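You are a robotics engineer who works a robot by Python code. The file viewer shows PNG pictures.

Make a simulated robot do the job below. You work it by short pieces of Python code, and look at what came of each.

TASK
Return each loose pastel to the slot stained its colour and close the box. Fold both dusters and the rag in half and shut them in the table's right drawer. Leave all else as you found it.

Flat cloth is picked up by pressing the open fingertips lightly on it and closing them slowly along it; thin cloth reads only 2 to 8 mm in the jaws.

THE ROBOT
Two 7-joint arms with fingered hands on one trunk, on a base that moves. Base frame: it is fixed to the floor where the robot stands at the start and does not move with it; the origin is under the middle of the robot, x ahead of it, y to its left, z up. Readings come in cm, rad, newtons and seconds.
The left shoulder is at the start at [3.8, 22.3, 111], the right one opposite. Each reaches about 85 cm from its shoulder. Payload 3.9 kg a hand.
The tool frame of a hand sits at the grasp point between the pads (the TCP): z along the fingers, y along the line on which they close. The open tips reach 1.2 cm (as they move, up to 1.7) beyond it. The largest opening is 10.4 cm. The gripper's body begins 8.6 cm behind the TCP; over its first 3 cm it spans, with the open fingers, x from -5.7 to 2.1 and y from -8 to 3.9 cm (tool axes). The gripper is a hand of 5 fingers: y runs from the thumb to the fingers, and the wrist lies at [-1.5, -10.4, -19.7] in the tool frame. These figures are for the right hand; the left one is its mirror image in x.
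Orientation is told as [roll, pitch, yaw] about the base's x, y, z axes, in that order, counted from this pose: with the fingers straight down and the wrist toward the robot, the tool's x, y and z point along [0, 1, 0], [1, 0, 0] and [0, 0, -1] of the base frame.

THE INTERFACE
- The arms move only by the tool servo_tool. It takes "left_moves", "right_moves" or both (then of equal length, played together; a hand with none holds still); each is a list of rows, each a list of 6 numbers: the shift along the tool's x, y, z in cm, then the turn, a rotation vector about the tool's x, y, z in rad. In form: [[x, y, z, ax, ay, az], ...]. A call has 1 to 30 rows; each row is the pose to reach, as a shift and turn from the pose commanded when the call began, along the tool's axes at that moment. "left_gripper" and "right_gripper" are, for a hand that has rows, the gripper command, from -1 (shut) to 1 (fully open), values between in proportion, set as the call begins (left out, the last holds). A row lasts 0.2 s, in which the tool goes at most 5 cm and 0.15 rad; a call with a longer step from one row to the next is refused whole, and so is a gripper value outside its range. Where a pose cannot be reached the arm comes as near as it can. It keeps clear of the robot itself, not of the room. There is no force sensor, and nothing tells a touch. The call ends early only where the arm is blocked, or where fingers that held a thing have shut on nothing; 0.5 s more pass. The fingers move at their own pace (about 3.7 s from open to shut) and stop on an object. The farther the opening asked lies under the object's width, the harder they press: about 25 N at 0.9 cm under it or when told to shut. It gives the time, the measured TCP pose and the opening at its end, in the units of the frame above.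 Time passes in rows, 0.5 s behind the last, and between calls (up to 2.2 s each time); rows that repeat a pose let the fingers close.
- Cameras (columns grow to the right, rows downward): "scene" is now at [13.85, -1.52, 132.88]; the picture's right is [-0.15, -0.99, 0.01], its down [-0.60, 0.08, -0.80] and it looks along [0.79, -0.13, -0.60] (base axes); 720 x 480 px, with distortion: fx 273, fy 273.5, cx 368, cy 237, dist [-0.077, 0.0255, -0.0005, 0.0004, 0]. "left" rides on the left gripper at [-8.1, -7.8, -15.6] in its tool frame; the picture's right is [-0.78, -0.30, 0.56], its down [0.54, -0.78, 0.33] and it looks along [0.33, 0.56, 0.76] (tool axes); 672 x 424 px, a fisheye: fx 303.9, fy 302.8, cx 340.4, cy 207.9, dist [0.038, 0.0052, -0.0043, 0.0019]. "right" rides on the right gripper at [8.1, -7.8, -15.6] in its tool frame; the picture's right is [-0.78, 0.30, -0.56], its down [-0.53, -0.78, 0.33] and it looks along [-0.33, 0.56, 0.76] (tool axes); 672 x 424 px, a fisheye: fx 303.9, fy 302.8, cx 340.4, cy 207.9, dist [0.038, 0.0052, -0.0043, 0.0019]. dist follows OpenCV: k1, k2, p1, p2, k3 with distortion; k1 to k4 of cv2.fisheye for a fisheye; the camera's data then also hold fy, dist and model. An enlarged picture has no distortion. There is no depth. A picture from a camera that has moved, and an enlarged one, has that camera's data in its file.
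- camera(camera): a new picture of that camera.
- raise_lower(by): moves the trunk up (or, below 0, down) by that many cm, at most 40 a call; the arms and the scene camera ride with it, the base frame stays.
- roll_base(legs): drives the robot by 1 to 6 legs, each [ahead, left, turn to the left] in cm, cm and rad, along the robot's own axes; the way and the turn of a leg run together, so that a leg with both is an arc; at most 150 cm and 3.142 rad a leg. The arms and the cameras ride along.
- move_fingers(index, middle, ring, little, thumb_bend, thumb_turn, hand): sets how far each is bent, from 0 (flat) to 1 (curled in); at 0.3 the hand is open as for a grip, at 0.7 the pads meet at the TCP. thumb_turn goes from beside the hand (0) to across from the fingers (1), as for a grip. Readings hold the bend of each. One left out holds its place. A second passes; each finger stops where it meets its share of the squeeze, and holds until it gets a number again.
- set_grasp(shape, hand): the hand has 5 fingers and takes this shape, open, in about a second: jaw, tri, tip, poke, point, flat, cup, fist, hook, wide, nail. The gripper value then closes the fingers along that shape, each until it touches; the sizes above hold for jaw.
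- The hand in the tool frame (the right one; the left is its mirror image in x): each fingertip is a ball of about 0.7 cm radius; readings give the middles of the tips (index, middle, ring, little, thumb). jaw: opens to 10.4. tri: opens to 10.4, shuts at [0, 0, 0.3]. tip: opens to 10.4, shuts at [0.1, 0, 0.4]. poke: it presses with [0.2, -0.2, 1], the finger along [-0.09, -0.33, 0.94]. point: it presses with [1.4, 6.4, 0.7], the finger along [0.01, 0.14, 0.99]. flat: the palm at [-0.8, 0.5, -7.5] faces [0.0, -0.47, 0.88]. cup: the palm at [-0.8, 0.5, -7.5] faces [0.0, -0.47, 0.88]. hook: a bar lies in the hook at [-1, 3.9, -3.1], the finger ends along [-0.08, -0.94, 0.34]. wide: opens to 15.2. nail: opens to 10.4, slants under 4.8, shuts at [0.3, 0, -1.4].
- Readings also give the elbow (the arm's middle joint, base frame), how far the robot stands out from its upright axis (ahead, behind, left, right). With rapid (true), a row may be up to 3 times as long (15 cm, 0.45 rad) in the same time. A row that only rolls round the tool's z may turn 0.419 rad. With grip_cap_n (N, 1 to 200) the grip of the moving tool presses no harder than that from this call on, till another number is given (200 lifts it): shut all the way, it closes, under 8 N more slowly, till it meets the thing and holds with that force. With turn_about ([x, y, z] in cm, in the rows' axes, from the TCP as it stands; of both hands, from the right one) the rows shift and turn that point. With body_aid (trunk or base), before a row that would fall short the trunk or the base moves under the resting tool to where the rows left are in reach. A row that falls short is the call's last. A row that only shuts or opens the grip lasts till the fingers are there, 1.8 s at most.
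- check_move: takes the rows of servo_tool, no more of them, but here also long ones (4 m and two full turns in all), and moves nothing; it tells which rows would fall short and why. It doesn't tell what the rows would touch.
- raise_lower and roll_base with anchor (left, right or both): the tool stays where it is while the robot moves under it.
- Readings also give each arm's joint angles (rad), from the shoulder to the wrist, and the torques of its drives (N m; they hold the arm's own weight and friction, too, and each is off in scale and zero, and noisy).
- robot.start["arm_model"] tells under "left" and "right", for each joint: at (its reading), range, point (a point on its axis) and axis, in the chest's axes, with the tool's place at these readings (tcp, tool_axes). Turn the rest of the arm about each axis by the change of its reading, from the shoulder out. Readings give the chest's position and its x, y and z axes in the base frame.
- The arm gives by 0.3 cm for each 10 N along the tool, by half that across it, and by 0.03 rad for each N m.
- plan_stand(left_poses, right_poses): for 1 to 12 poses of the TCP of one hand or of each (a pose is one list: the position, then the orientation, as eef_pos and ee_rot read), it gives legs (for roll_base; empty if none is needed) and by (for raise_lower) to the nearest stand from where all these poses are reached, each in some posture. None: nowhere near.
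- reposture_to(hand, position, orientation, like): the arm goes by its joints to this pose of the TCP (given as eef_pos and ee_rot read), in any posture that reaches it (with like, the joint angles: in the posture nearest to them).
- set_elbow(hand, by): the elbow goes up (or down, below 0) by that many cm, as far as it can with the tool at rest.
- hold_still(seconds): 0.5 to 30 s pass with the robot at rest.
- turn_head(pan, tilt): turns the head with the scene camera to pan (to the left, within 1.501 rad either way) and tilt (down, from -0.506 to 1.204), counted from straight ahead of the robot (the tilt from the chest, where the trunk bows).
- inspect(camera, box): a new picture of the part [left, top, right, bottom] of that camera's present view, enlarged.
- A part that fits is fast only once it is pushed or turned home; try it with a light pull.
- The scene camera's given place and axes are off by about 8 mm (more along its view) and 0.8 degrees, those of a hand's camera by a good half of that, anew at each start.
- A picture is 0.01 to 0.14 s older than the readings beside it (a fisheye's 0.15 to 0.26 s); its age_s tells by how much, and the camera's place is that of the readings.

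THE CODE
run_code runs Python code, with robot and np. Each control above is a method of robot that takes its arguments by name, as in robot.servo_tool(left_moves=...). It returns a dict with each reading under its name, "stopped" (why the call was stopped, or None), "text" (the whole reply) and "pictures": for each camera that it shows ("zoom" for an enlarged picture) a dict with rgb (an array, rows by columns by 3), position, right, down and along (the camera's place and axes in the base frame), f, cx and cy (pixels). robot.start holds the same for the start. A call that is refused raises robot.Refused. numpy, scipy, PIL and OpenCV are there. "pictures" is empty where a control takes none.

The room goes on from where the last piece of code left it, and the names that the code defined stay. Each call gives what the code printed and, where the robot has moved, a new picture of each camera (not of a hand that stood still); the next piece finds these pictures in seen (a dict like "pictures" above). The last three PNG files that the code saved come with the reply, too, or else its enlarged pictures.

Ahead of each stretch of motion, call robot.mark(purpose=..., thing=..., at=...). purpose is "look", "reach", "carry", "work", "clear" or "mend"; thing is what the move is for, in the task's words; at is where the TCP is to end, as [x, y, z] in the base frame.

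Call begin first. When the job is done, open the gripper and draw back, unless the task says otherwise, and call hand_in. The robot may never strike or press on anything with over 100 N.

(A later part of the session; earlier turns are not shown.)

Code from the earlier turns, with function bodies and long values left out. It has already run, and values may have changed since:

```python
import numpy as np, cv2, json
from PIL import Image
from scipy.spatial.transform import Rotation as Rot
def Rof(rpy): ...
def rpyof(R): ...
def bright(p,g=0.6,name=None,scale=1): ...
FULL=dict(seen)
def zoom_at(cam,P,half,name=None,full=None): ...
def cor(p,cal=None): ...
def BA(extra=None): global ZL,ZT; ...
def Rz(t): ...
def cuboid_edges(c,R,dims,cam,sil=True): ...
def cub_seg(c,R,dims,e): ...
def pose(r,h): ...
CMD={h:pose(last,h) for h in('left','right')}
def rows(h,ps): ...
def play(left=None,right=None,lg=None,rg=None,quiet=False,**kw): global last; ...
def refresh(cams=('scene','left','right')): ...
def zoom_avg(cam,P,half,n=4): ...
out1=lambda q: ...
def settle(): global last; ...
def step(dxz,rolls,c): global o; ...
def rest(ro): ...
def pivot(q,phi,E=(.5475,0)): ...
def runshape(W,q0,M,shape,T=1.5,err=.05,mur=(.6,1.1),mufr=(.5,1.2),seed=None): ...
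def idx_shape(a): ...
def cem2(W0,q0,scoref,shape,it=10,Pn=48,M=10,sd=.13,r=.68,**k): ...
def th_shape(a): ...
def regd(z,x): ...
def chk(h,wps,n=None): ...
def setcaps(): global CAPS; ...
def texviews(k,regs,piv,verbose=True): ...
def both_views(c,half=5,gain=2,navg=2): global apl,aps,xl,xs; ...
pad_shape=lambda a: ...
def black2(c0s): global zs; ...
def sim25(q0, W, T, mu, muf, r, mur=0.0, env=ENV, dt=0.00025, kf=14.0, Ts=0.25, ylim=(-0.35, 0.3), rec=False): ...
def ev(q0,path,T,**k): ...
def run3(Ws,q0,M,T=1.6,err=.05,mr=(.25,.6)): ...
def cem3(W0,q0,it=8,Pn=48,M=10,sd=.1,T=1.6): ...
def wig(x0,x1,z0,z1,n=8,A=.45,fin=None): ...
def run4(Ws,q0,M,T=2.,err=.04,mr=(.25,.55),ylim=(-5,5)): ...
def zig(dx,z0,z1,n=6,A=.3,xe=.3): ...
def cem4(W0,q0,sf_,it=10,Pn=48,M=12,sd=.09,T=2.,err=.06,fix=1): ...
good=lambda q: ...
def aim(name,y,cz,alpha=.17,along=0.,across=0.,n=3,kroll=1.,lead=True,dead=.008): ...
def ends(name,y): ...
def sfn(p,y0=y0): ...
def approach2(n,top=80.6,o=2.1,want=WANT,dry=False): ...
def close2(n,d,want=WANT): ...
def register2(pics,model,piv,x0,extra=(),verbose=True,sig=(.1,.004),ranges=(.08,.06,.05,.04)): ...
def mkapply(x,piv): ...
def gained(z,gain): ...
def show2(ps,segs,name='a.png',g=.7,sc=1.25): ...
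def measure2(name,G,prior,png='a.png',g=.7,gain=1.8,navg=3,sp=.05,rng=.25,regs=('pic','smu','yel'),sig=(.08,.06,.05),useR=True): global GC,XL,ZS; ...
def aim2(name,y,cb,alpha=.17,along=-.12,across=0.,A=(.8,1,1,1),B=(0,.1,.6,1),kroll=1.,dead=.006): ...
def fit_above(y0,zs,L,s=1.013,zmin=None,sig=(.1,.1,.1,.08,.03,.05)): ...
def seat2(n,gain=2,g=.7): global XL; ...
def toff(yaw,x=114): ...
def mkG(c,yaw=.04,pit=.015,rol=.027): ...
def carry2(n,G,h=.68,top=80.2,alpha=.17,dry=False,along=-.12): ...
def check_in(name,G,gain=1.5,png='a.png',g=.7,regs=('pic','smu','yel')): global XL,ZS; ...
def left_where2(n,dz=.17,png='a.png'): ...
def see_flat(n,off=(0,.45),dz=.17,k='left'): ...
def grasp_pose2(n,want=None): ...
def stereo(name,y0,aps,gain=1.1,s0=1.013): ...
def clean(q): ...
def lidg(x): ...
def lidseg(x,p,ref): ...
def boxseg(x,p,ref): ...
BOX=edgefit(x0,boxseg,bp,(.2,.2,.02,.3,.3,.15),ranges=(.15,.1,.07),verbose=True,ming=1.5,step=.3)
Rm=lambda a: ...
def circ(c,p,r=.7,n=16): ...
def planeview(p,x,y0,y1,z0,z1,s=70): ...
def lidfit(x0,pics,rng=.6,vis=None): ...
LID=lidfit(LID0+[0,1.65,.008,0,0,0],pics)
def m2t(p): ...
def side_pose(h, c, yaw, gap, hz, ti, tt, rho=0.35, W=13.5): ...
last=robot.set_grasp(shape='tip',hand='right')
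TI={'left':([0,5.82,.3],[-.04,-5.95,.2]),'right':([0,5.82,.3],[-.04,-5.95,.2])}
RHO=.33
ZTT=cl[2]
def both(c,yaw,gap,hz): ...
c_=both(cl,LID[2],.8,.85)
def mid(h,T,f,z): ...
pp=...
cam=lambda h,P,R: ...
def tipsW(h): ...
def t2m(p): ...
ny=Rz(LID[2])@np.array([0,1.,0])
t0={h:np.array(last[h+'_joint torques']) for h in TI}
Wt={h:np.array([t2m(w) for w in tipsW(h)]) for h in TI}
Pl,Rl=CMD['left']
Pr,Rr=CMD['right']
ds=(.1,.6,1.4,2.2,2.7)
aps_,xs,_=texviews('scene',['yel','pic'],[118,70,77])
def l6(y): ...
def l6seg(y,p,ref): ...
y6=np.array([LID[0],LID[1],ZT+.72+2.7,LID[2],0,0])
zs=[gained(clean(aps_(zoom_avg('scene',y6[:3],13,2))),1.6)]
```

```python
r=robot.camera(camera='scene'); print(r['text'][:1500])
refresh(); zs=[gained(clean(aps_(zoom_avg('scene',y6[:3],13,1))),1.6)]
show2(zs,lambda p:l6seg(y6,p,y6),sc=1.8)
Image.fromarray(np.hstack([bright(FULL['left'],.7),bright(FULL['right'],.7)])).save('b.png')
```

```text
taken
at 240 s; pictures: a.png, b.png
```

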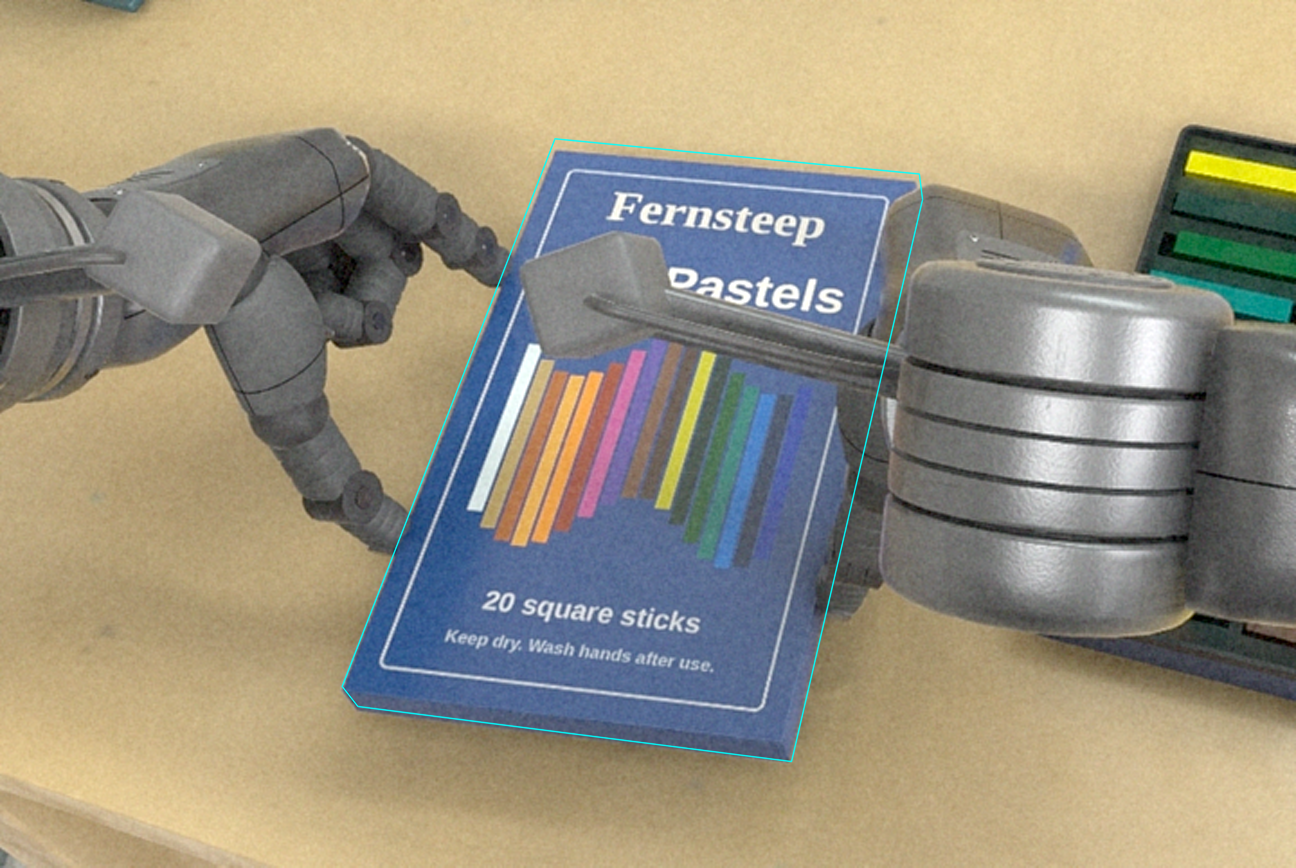

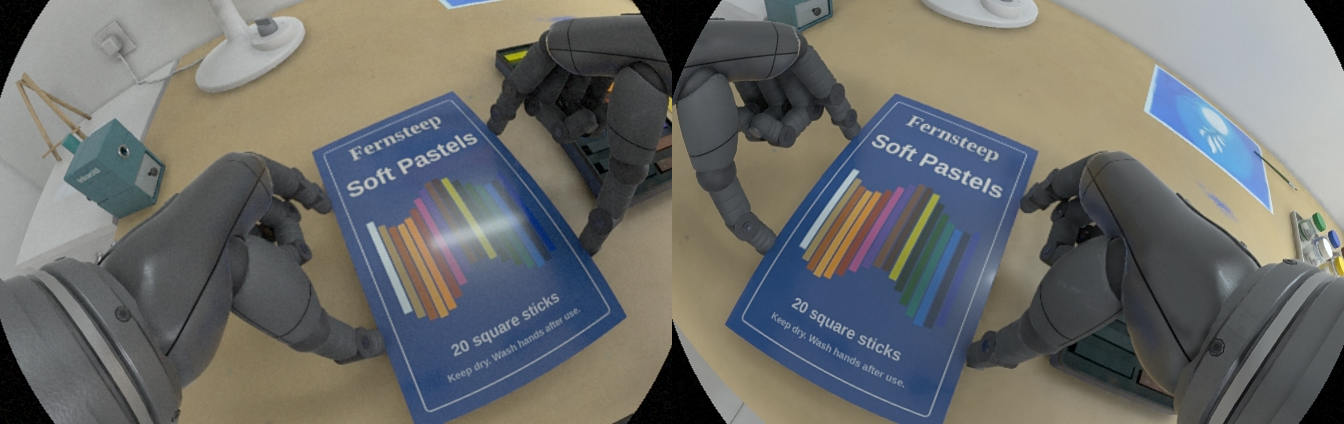

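```python
for _ in range(2):
    settle()
    print(last['time'])
    for h in TI:
        P,R=pose(last,h); print(h,last[h+'_fingertips'][::4],last[h+'_opening'],last[h+'_bend'],'err across %.2f'%((P-CMD[h][0])@ny),np.array(last[h+'_joint torques'])-t0[h])
```

```text
242.4
left [[0.01, 5.34, 0.44], [0.05, -5.52, 0.2]] 8.91 [0.33, 0.93, 0.95, 0.96, 0.38, 0.98] err across 0.10 [ 0.22 -1.8   0.29  1.2   0.23  0.64  0.2 ]
right [[0.06, 5.8, 0.26], [-0.09, -5.65, 0.09]] 9.32 [0.3, 0.93, 0.95, 0.96, 0.38, 0.98] err across -0.05 [-0.74 -1.93  0.54  0.38 -0.07  0.7   0.26]
243.2
left [[0.01, 5.34, 0.44], [0.05, -5.52, 0.2]] 8.91 [0.33, 0.93, 0.95, 0.96, 0.38, 0.98] err across 0.10 [ 0.1  -1.93  0.23  1.04  0.22  0.6   0.19]
right [[0.06, 5.8, 0.26], [-0.09, -5.65, 0.09]] 9.32 [0.3, 0.93, 0.95, 0.96, 0.38, 0.98] err across -0.05 [-0.31 -1.79  0.89  0.58 -0.1   0.71  0.31]
at 244 s; pictures: scene, left
```

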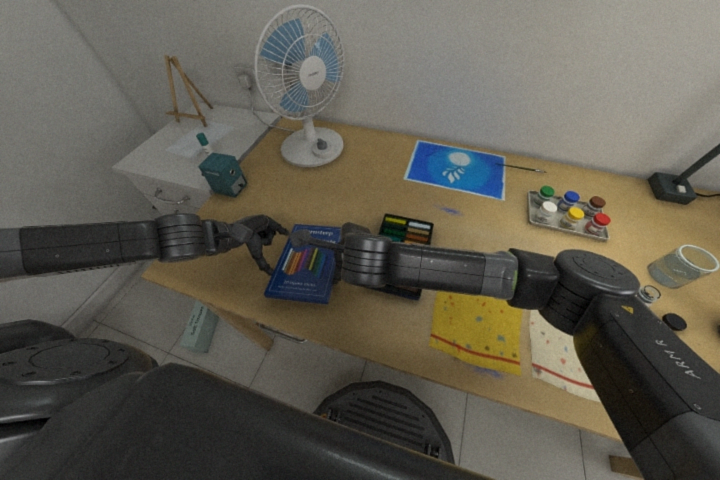

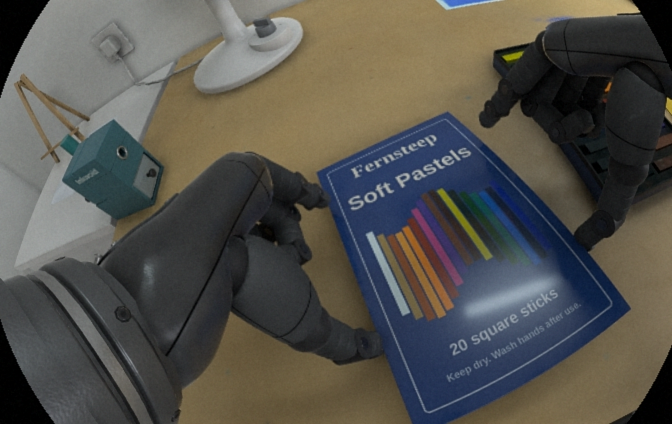

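```python
refresh()
aps_,xs,_=texviews('scene',['yel','pic'],[118,70,77],verbose=False)
zs=[gained(clean(aps_(zoom_avg('scene',y6[:3],13,1))),1.6)]
show2(zs,lambda p:l6seg(y6,p,y6),sc=1.8)
Image.fromarray(np.hstack([bright(FULL['left'],.7),bright(FULL['right'],.7)])).save('b.png')
Wt={h:np.array([t2m(w) for w in tipsW(h)]) for h in TI}
zs=[gained(clean(cor(zoom_at(k,Wt[h][i],2.6))),2) for k,h,i in(('right','left',0),('right','left',4),('left','right',0),('left','right',4))]
show2(zs,[],'c.png',sc=.62)
```

```text
at 251 s; pictures: a.png, b.png, c.png
```

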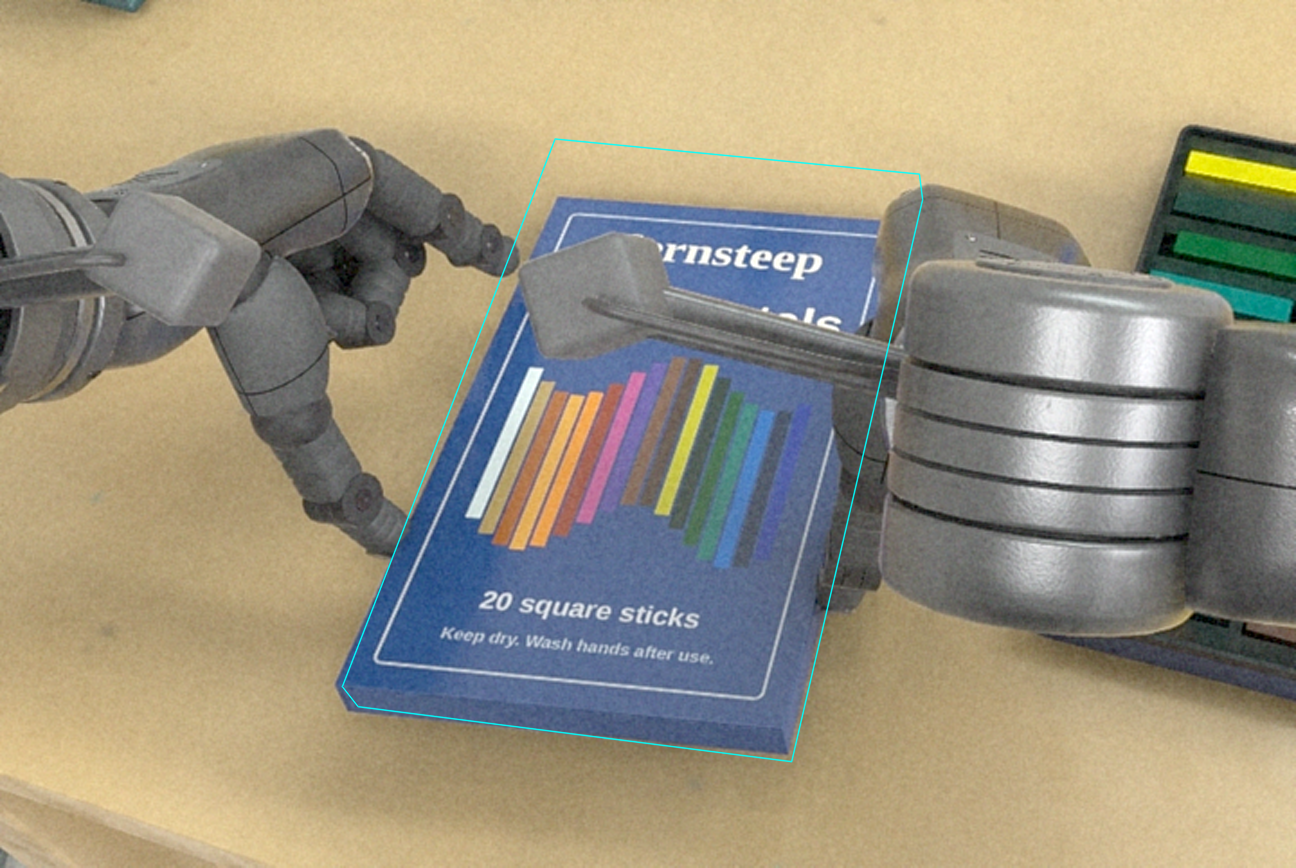

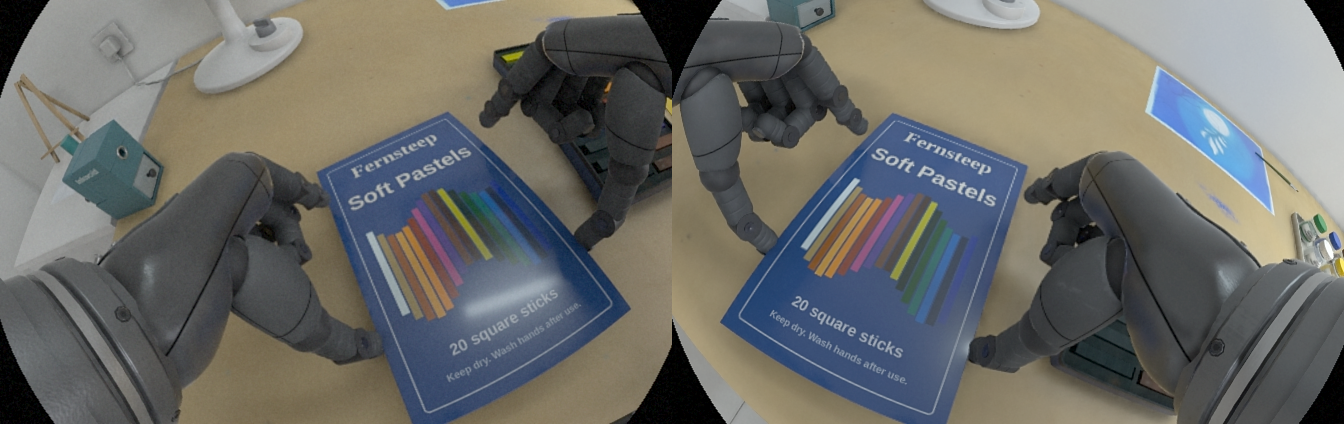

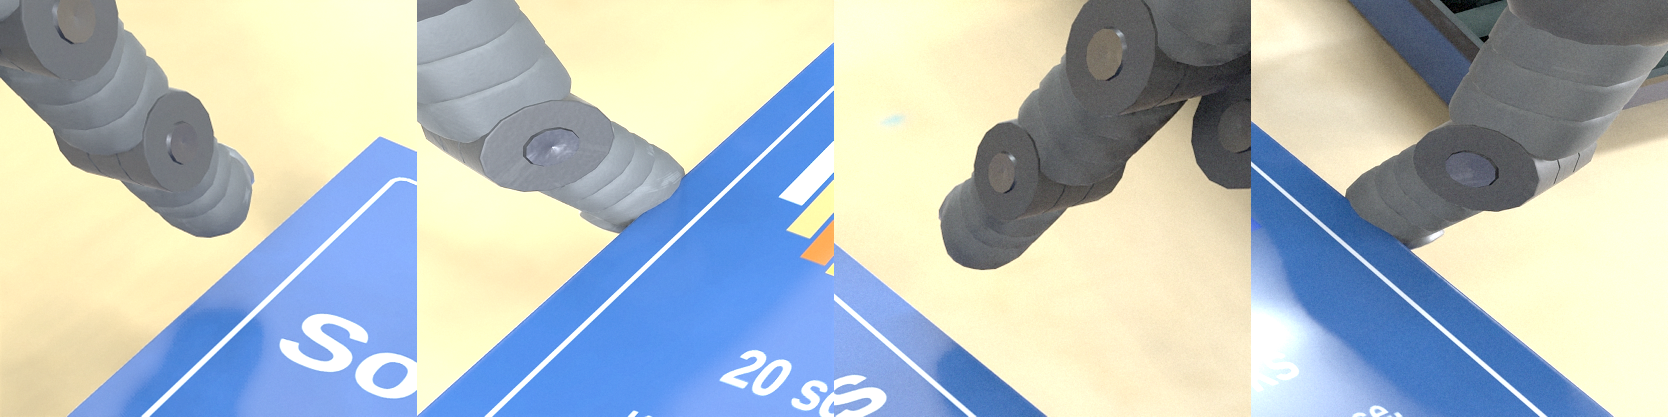

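```python
Pl,Rl=CMD['left']; Pr,Rr=CMD['right']
robot.mark(purpose='mend',thing='box lid',at=(Pl+ny*.7+[0,0,-2.75]).tolist())
sq=((0,-.7),(0,-1.7),(0,-2.4),(0,-2.7),(.3,-2.75),(.75,-2.78))
play(left=[(Pl+ny*s+[0,0,d],Rl) for s,d in sq],right=[(Pr-ny*s+[0,0,d*1.03],Rr) for s,d in sq])
for h in TI: print(h,last[h+'_fingertips'][::4],last[h+'_opening'],last[h+'_bend'])
for h in TI:
    last=robot.move_fingers(index=.3,thumb_bend=.3,hand=h)
for h in TI: print(h,last[h+'_fingertips'],last[h+'_opening'],last[h+'_bend'],last[h+'_shape'],last['time'])
```

```text
left at [112.86  89.59  76.31] rpy [-0.333, -0.01, 0.145] err [-0.03 -0.05 -0.05] [-0.003, -0.001, -0.005] open 8.87 elb [80.8, 110.7, 111.1] t 253.3
right at [115.17  73.76  76.24] rpy [0.33, -0.005, 0.145] err [-0.12 -0.    0.11] [-0.0, 0.002, 0.001] open 9.66 elb [108.2, 34.11, 95.7] t 253.3
left [[0.01, 5.79, 0.27], [-0.2, -5.67, 0.17]] 8.87 [0.31, 0.93, 0.95, 0.96, 0.38, 0.97]
right [[0.06, 5.8, 0.26], [0.27, -5.75, 0.21]] 9.66 [0.3, 0.93, 0.95, 0.96, 0.37, 0.96]
left [[-0.72, 6.33, 0.2], [0.92, -0.42, -4.75], [2.56, -0.68, -5.54], [3.57, -0.82, -6.19], [0.04, -6.03, 0.13]] 10.85 [0.28, 0.93, 0.95, 0.96, 0.33, 0.98] fingers 255.9
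right [[0.67, 5.09, 0.49], [-0.87, -0.21, -4.63], [-2.63, -0.72, -5.49], [-3.68, -0.77, -6.19], [0.09, -5.84, 0.17]] 9.55 [0.34, 0.93, 0.95, 0.96, 0.3, 0.97] fingers 255.9
at 256 s; pictures: scene, right, left
```

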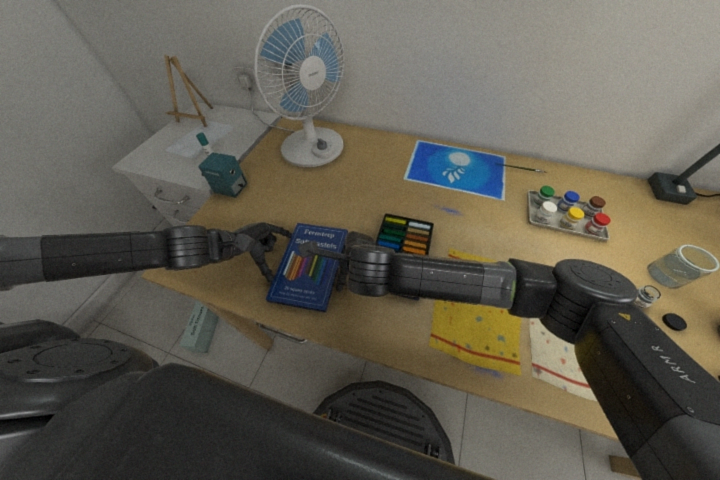

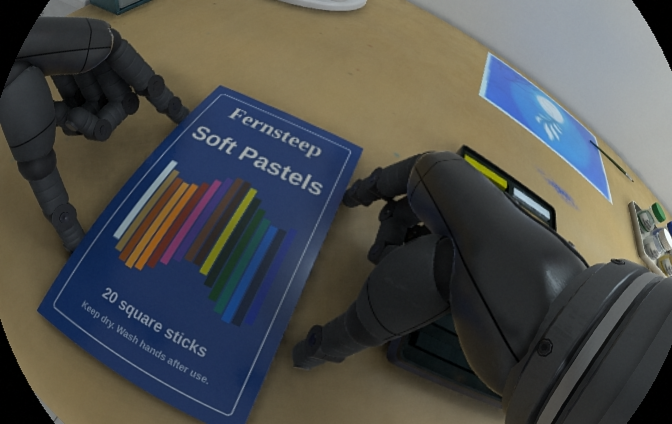

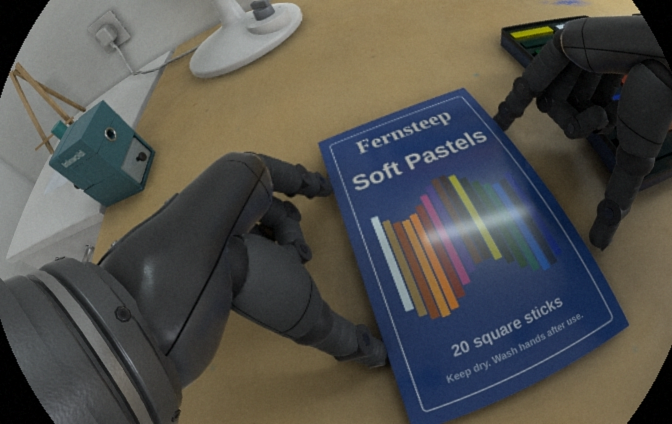

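```python
refresh()
aps_,xs,_=texviews('scene',['yel','pic'],[118,70,77],verbose=False)
pics=[clean(aps_(zoom_avg('scene',[114,81,76.8],13,2))),clean(aps_(zoom_avg('scene',[104,80,76.8],8,2)))]
LID=lidfit(LID+[-.3,.2,-.035,0,0,0],pics); print(LID.round(3).tolist())
Wt={h:np.array([t2m(w) for w in tipsW(h)]) for h in TI}
for h in TI: print(h,((Wt[h]-[LID[0],LID[1],ZT])@Rz(LID[2]))[[0,4]].round(2).tolist())
show2([gained(pics[0],1.6)],lambda p:sum([circ(w,p) for h in TI for w in Wt[h][[0,4]]],[])+lidseg(LID,p,LID),sc=1.8)
zs=[gained(clean(cor(zoom_at(k,Wt[h][i],2.6))),2) for k,h,i in(('right','left',0),('right','left',4),('left','right',0),('left','right',4))]
show2(zs,[],'c.png',sc=.62)
```

```text
n [218, 115] med [0.004, 0.004]
[113.641, 81.451, 0.107, 21.227, 13.288, 1.438]
left [[6.34, 7.14, 1.15], [-5.81, 7.38, 0.83]]
right [[5.72, -7.23, 0.75], [-4.97, -8.26, 0.81]]
at 256 s; pictures: a.png, c.png
```

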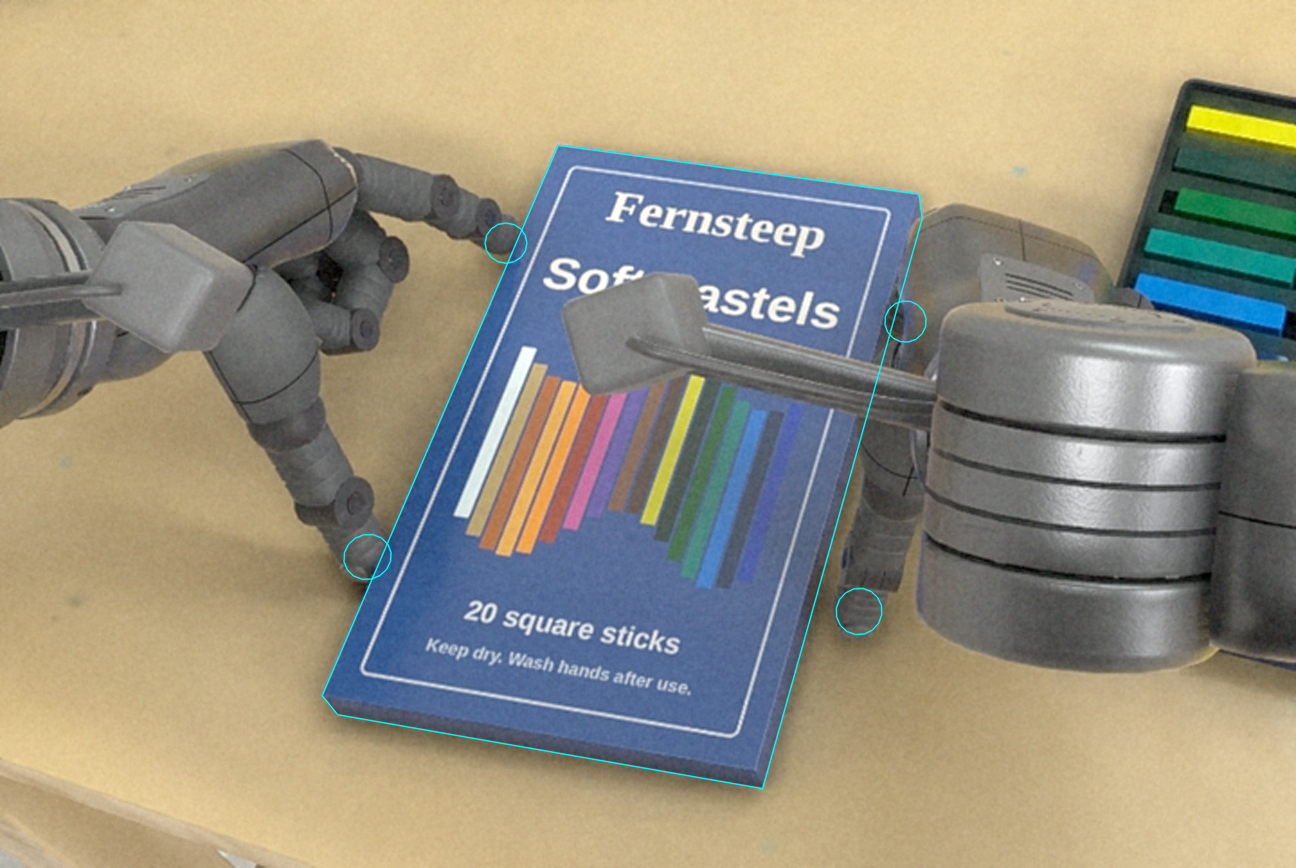

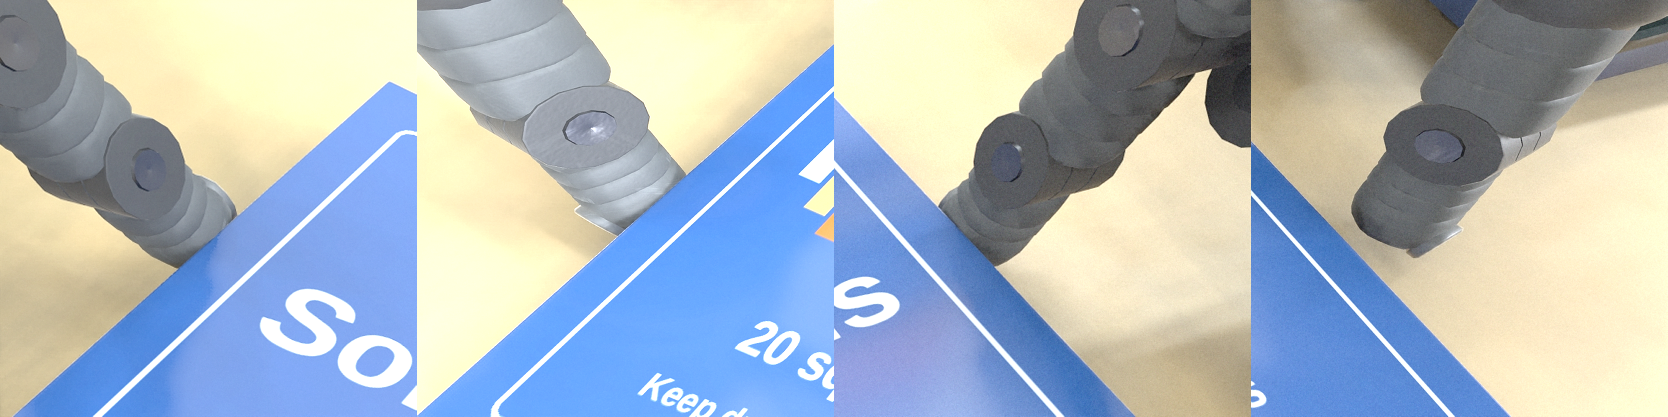

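```python
def side2(h,c,yaw,li,lt,hz,rho=RHO,dx=0):
    s=1 if h=='left' else -1; ti,tt=[np.array(last[h+'_fingertips'][i]) for i in(0,4)]; R=Rof([-s*rho,0,0]); D=np.linalg.norm(ti-tt)
    w=np.array([np.sqrt(D*D-(li-lt)**2),s*(li-lt),0])/D; u=R@(ti-tt)/D; ax=np.cross(u,w); R=Rot.from_rotvec(ax/np.linalg.norm(ax)*np.arcsin(np.linalg.norm(ax))).as_matrix()@R
    R=Rz(yaw)@R; m=np.array([c[0],c[1],ZTT+hz])+Rz(yaw)@np.array([dx,s*(li+lt)/2,0]); return m-R@((ti+tt)/2),R
cl=m2t([LID[0],LID[1],ZT]); ny=Rz(LID[2])@np.array([0,1.,0])
LI,LT=7.17,7.33
E={'left':np.array([-.05,0,-.05]),'right':np.array([-.1,0,.09])}
def tgt(g,hz=.8): return {h:(lambda T:(T[0]-E[h],T[1]))(side2(h,cl,LID[2],LI+g,LT+g,hz,dx=.2)) for h in TI}
sq=[tgt(.55,.85),tgt(.5),tgt(.2),tgt(0)]
for h in TI: print(h,sq[-1][h][0]-CMD[h][0],np.round(rpyof(sq[-1][h][1]),3).tolist())
robot.mark(purpose='reach',thing='box lid',at=sq[-1]['left'][0].tolist())
play(left=[q['left'] for q in sq],right=[q['right'] for q in sq])
def st():
    for h in TI:
        P,R=pose(last,h); print(h,last[h+'_fingertips'][::4],last[h+'_opening'],last[h+'_bend'],'err across %.2f'%((P-CMD[h][0])@ny),(np.array(last[h+'_joint torques'])-t0[h]).round(1).tolist())
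st(); last=robot.hold_still(seconds=1); st()
Wt={h:np.array([t2m(w) for w in tipsW(h)]) for h in TI}
for h in TI: print(h,((Wt[h]-[LID[0],LID[1],ZT])@Rz(LID[2]))[[0,4]].round(2).tolist())
```

```text
left [-0.03 -0.13 -0.18] [-0.329, 0.015, 0.154]
right [-0.23  0.54  0.05] [0.33, -0.01, 0.062]
left at [112.84  89.64  76.15] rpy [-0.326, 0.014, 0.157] err [-0.02  0.13 -0.03] [0.004, 0.0, 0.003] open 9.93 elb [80.9, 110.7, 110.9] t 257.3
right at [114.97  74.24  76.31] rpy [0.328, -0.007, 0.065] err [-0.09 -0.06  0.13] [-0.003, 0.003, 0.003] open 10.34 elb [107.9, 35.4, 95.5] t 257.3
left [[-0.64, 5.36, 0.41], [0.04, -5.96, 0.15]] 9.93 [0.32, 0.93, 0.95, 0.96, 0.3, 0.97] err across 0.13 [-0.3, -0.7, -0.3, 0.7, 0.0, 0.4, -0.0]
right [[0.6, 5.87, 0.31], [-0.11, -6.05, 0.23]] 10.34 [0.31, 0.93, 0.95, 0.96, 0.3, 0.97] err across -0.05 [-0.8, -1.3, 0.2, 0.3, -0.2, 0.2, 0.1]
left [[-0.37, 5.34, 0.43], [0.1, -5.41, 0.27]] 9.15 [0.33, 0.93, 0.95, 0.96, 0.36, 0.97] err across 0.14 [0.3, -1.3, -0.0, 0.7, 0.0, 0.2, 0.0]
right [[0.65, 5.57, 0.4], [-0.02, -6.01, 0.27]] 10.1 [0.33, 0.93, 0.95, 0.96, 0.33, 0.97] err across -0.04 [-1.0, -1.9, 0.1, 0.7, -0.0, 0.4, -0.1]
left [[5.32, 7.4, 0.51], [-5.24, 7.36, 0.66]]
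right [[6.03, -7.16, 0.91], [-5.35, -7.32, 0.72]]
at 258 s; pictures: scene, right, left
```

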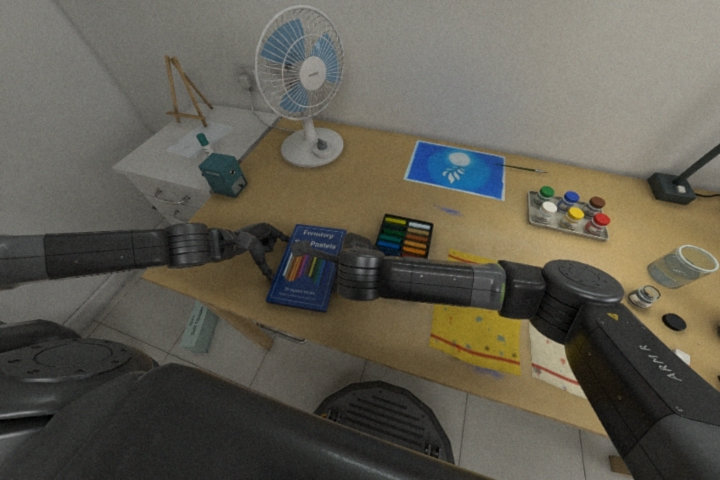

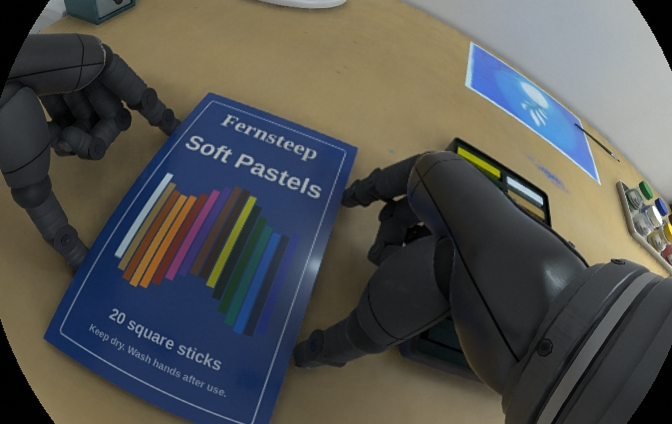

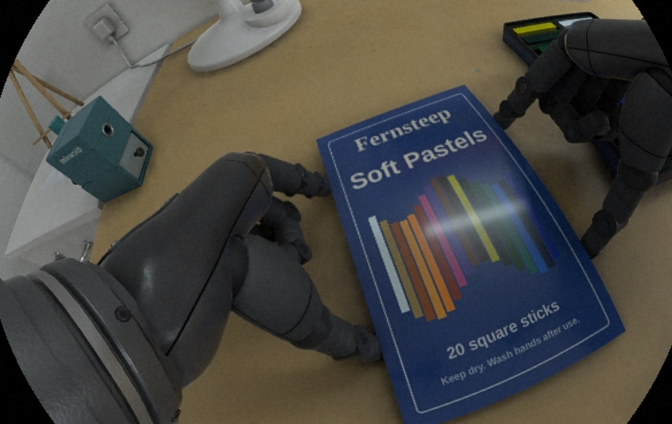

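```python
refresh()
zs=[gained(clean(cor(zoom_at(k,Wt[h][i],2.2))),2) for k,h,i in(('left','left',0),('left','left',4),('right','right',0),('right','right',4))]
show2(zs,[],'a.png',sc=.62)
zs=[gained(clean(cor(zoom_at(k,Wt[h][i],2.6))),2) for k,h,i in(('right','left',0),('right','left',4),('left','right',0),('left','right',4))]
show2(zs,[],'c.png',sc=.62)
settle(); print(last['time']); st()
```

```text
258.8
left [[-0.73, 5.8, 0.34], [-0.31, -5.52, 0.19]] 9.86 [0.3, 0.93, 0.95, 0.96, 0.37, 0.97] err across 0.14 [0.0, -1.8, 0.1, 0.7, 0.0, 0.3, 0.1]
right [[0.34, 5.84, 0.24], [-0.21, -5.99, 0.17]] 10.27 [0.32, 0.93, 0.95, 0.96, 0.34, 0.99] err across -0.05 [-0.5, -1.4, 0.1, 0.3, -0.1, 0.4, 0.1]
at 259 s; pictures: scene, left, a.png, c.png
```

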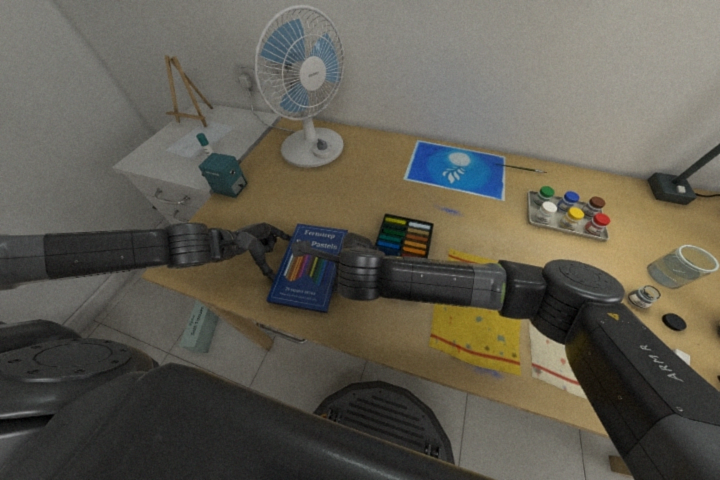

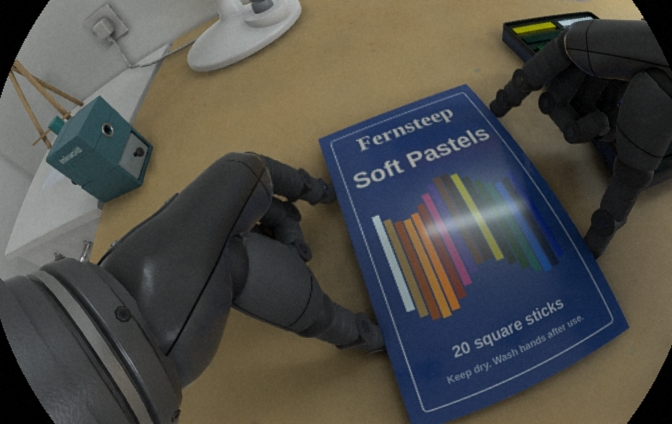

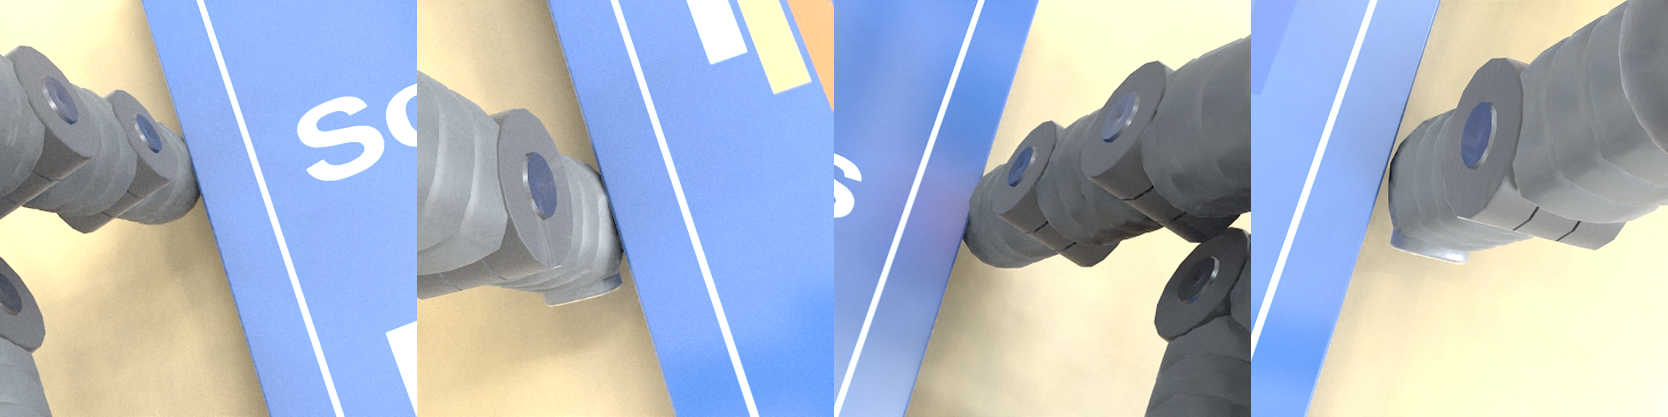

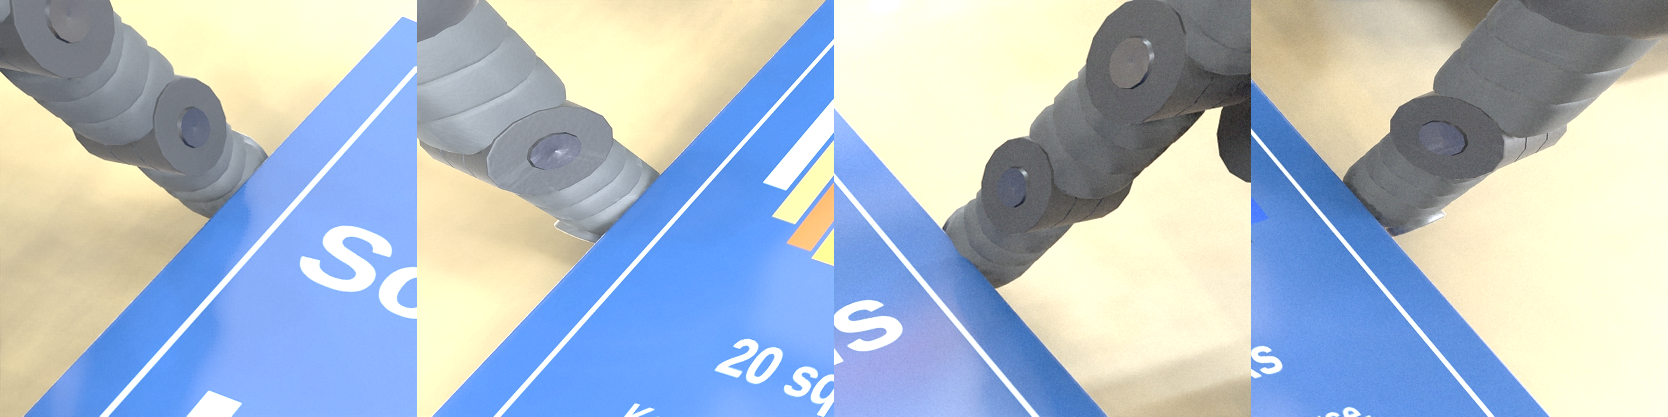

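```python
fr=[]
for k in range(4):
    a=robot.camera(camera='left')['pictures']['left']; b=robot.camera(camera='right')['pictures']['right']
    fr.append(np.hstack([np.asarray(a['rgb'])[70:400,270:660],np.asarray(b['rgb'])[70:400,20:410]]))
    print(k,a.get('age_s'),[kk for kk in a.keys()])
im=np.vstack([np.hstack(fr[:2]),np.hstack(fr[2:])]); Image.fromarray((255*(im/255)**.65).astype(np.uint8)).save('a.png')
print([float(np.abs(fr[i].astype(float)-fr[i+1]).mean().round(2)) for i in range(3)])
```

```text
0 0.252 ['position', 'right', 'down', 'along', 'f', 'cx', 'cy', 'fy', 'dist', 'model', 'age_s', 'rgb']
1 0.252 ['position', 'right', 'down', 'along', 'f', 'cx', 'cy', 'fy', 'dist', 'model', 'age_s', 'rgb']
2 0.252 ['position', 'right', 'down', 'along', 'f', 'cx', 'cy', 'fy', 'dist', 'model', 'age_s', 'rgb']
3 0.252 ['position', 'right', 'down', 'along', 'f', 'cx', 'cy', 'fy', 'dist', 'model', 'age_s', 'rgb']
[4.04, 5.64, 2.9]
at 259 s; pictures: a.png
```

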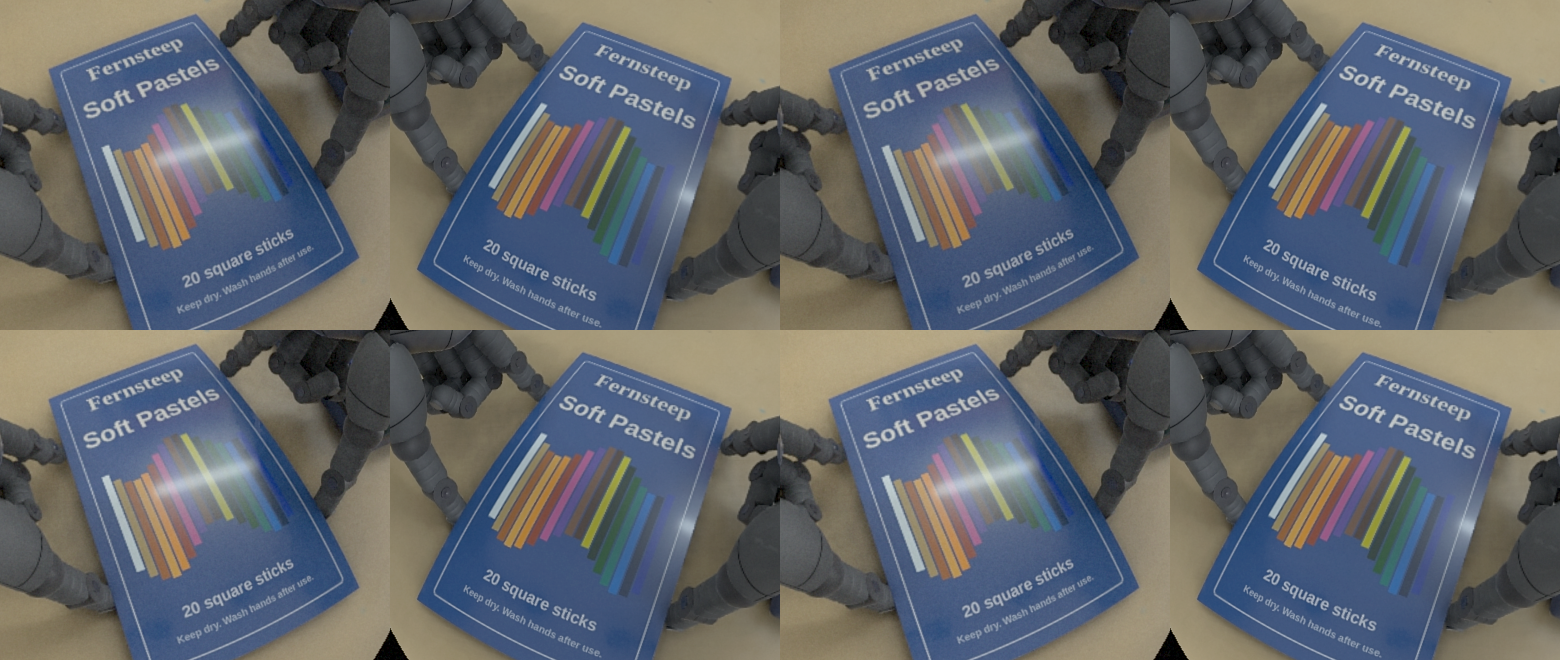

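```python
refresh()
aps_,xs,_=texviews('scene',['yel','pic'],[118,70,77],verbose=False)
pics=[clean(aps_(zoom_avg('scene',[114,81,76.8],13,2))),clean(aps_(zoom_avg('scene',[104,80,76.8],8,2)))]
LID=lidfit(LID,pics,rng=.4); print(LID.round(3).tolist())
show2([gained(pics[0],1.6)],lambda p:lidseg(LID,p,LID),sc=1.5)
cl=m2t([LID[0],LID[1],ZT]); cb=m2t([BOX[0],BOX[1],ZT]); dyaw=BOX[2]-LID[2]; print(cl,cb,dyaw)
ny=Rz(LID[2])@np.array([0,1.,0])
base={}
for h,s in(('left',1),('right',-1)):
    P,R=CMD[h]; base[h]=(P-s*ny*.1,Rz(-s*.008)@R)
def rig(h,f,dz,extra=np.zeros(3)):
    P,R=base[h]; Q=Rz(dyaw*f); return (cl+(cb-cl)*f+Q@(P-cl)+[0,0,dz]+extra,Q@R)
tt=np.arange(1,14)/13; ff=.3*tt+.7*(1-np.cos(np.pi*tt))/2
prof=[(0,.15),(0,.9),(0,1.8),(0,2.5)]+[(f,2.8) for f in ff]+[(1,2.45),(1,2.05),(1,1.7)]
pp={h:[rig(h,f,dz) for f,dz in prof] for h in TI}
print(robot.check_move(left_moves=rows('left',pp['left']),right_moves=rows('right',pp['right']))['text'])
```

```text
n [196, 103] med [0.009, 0.007]
[113.53, 81.306, 0.114, 21.228, 13.291, 1.441]
[113.48  81.79  75.28] [122.08  61.95  75.28] -0.10444701156534625
every row is in reach
left fingertips at the last pose, as now bent (base frame): [[128.1, 69.1, 77.8], [121.8, 72.0, 82.1], [121.5, 73.7, 82.3], [121.3, 75.0, 82.6], [116.8, 69.0, 77.9]]
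right fingertips at the last pose, as now bent (base frame): [[128.6, 54.7, 77.9], [122.4, 52.1, 82.1], [121.9, 50.3, 82.4], [121.8, 48.9, 82.6], [116.8, 54.5, 77.7]]
at 259 s; pictures: scene, a.png
```

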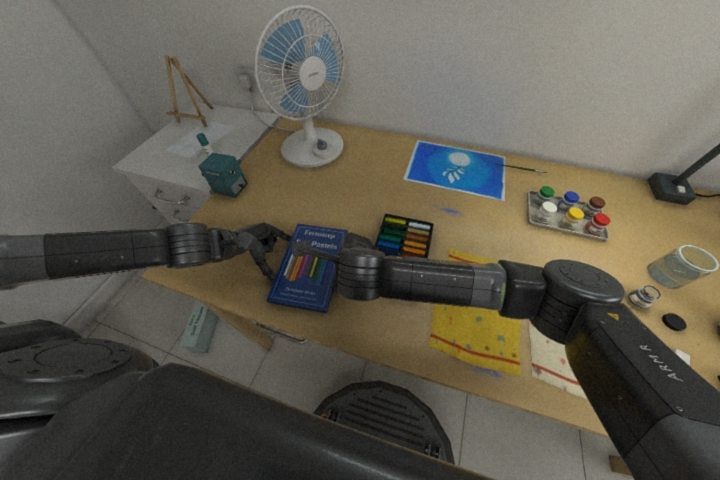

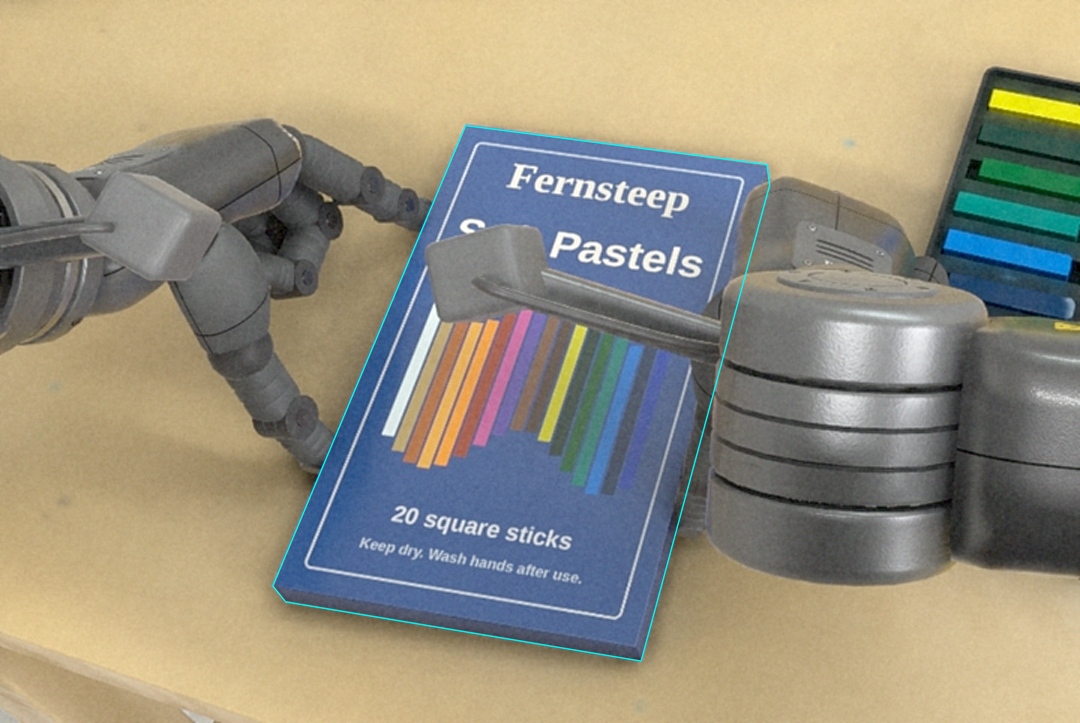

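```python
g=lambda p:cv2.cvtColor(np.asarray(p['rgb']).astype(np.uint8),cv2.COLOR_RGB2GRAY)
ref=g(FULL['left']); boxes=[(350,105,465,185),(445,295,565,360)]
def shift(im):
    out=[]
    for x0,y0,x1,y1 in boxes:
        m=cv2.matchTemplate(im[y0-30:y1+30,x0-30:x1+30],ref[y0:y1,x0:x1],cv2.TM_CCOEFF_NORMED); j,i=np.unravel_index(m.argmax(),m.shape); out.append((int(i-30),int(j-30),round(float(m.max()),2)))
    return out
robot.mark(purpose='carry',thing='box lid',at=pp['left'][-1][0].tolist())
play(left=pp['left'][:4],right=pp['right'][:4])
s_=shift(g(robot.camera(camera='left')['pictures']['left'])); print(s_)
if all(abs(a)<=6 and abs(b)<=6 and c>.6 for a,b,c in s_):
    play(left=pp['left'][4:],right=pp['right'][4:])
    print(shift(g(robot.camera(camera='left')['pictures']['left'])))
ny=Rz(BOX[2])@np.array([0,1.,0]); st()
```

```text
left at [112.94  89.71  78.7 ] rpy [-0.325, 0.014, 0.155] err [0.07 0.3  0.02] [0.004, 0.0, 0.009] open 9.72 elb [80.2, 110.7, 112.3] t 260.1
right at [115.03  74.21  78.81] rpy [0.326, -0.016, 0.07] err [-0.02 -0.19  0.13] [-0.004, -0.006, -0.0] open 9.96 elb [108.4, 35.4, 96.4] t 260.1
[(2, 2, 0.91), (2, 2, 0.81)]
left at [122.26  69.61  77.83] rpy [-0.333, 0.017, 0.044] err [-0.01  0.01 -0.05] [-0.004, 0.002, 0.002] open 10.27 elb [95.5, 102.6, 96.3] t 263.8
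right at [122.91  54.42  77.98] rpy [0.328, -0.01, -0.031] err [ 0.03 -0.03  0.1 ] [-0.002, 0.001, 0.003] open 10.13 elb [105.2, 17.5, 98.9] t 263.8
[(-2, -23, 0.26), (-30, -25, 0.17)]
left [[-0.56, 5.82, 0.3], [-0.03, -5.93, 0.15]] 10.27 [0.3, 0.93, 0.95, 0.96, 0.35, 0.97] err across 0.01 [5.4, -6.7, 0.7, 1.5, -0.3, 0.2, -0.0]
right [[0.62, 5.68, 0.33], [0.05, -5.99, 0.15]] 10.13 [0.31, 0.93, 0.95, 0.96, 0.3, 0.97] err across -0.03 [0.4, 2.9, 0.3, 0.3, -0.0, 0.0, 0.1]
at 264 s; pictures: scene, right, left
```

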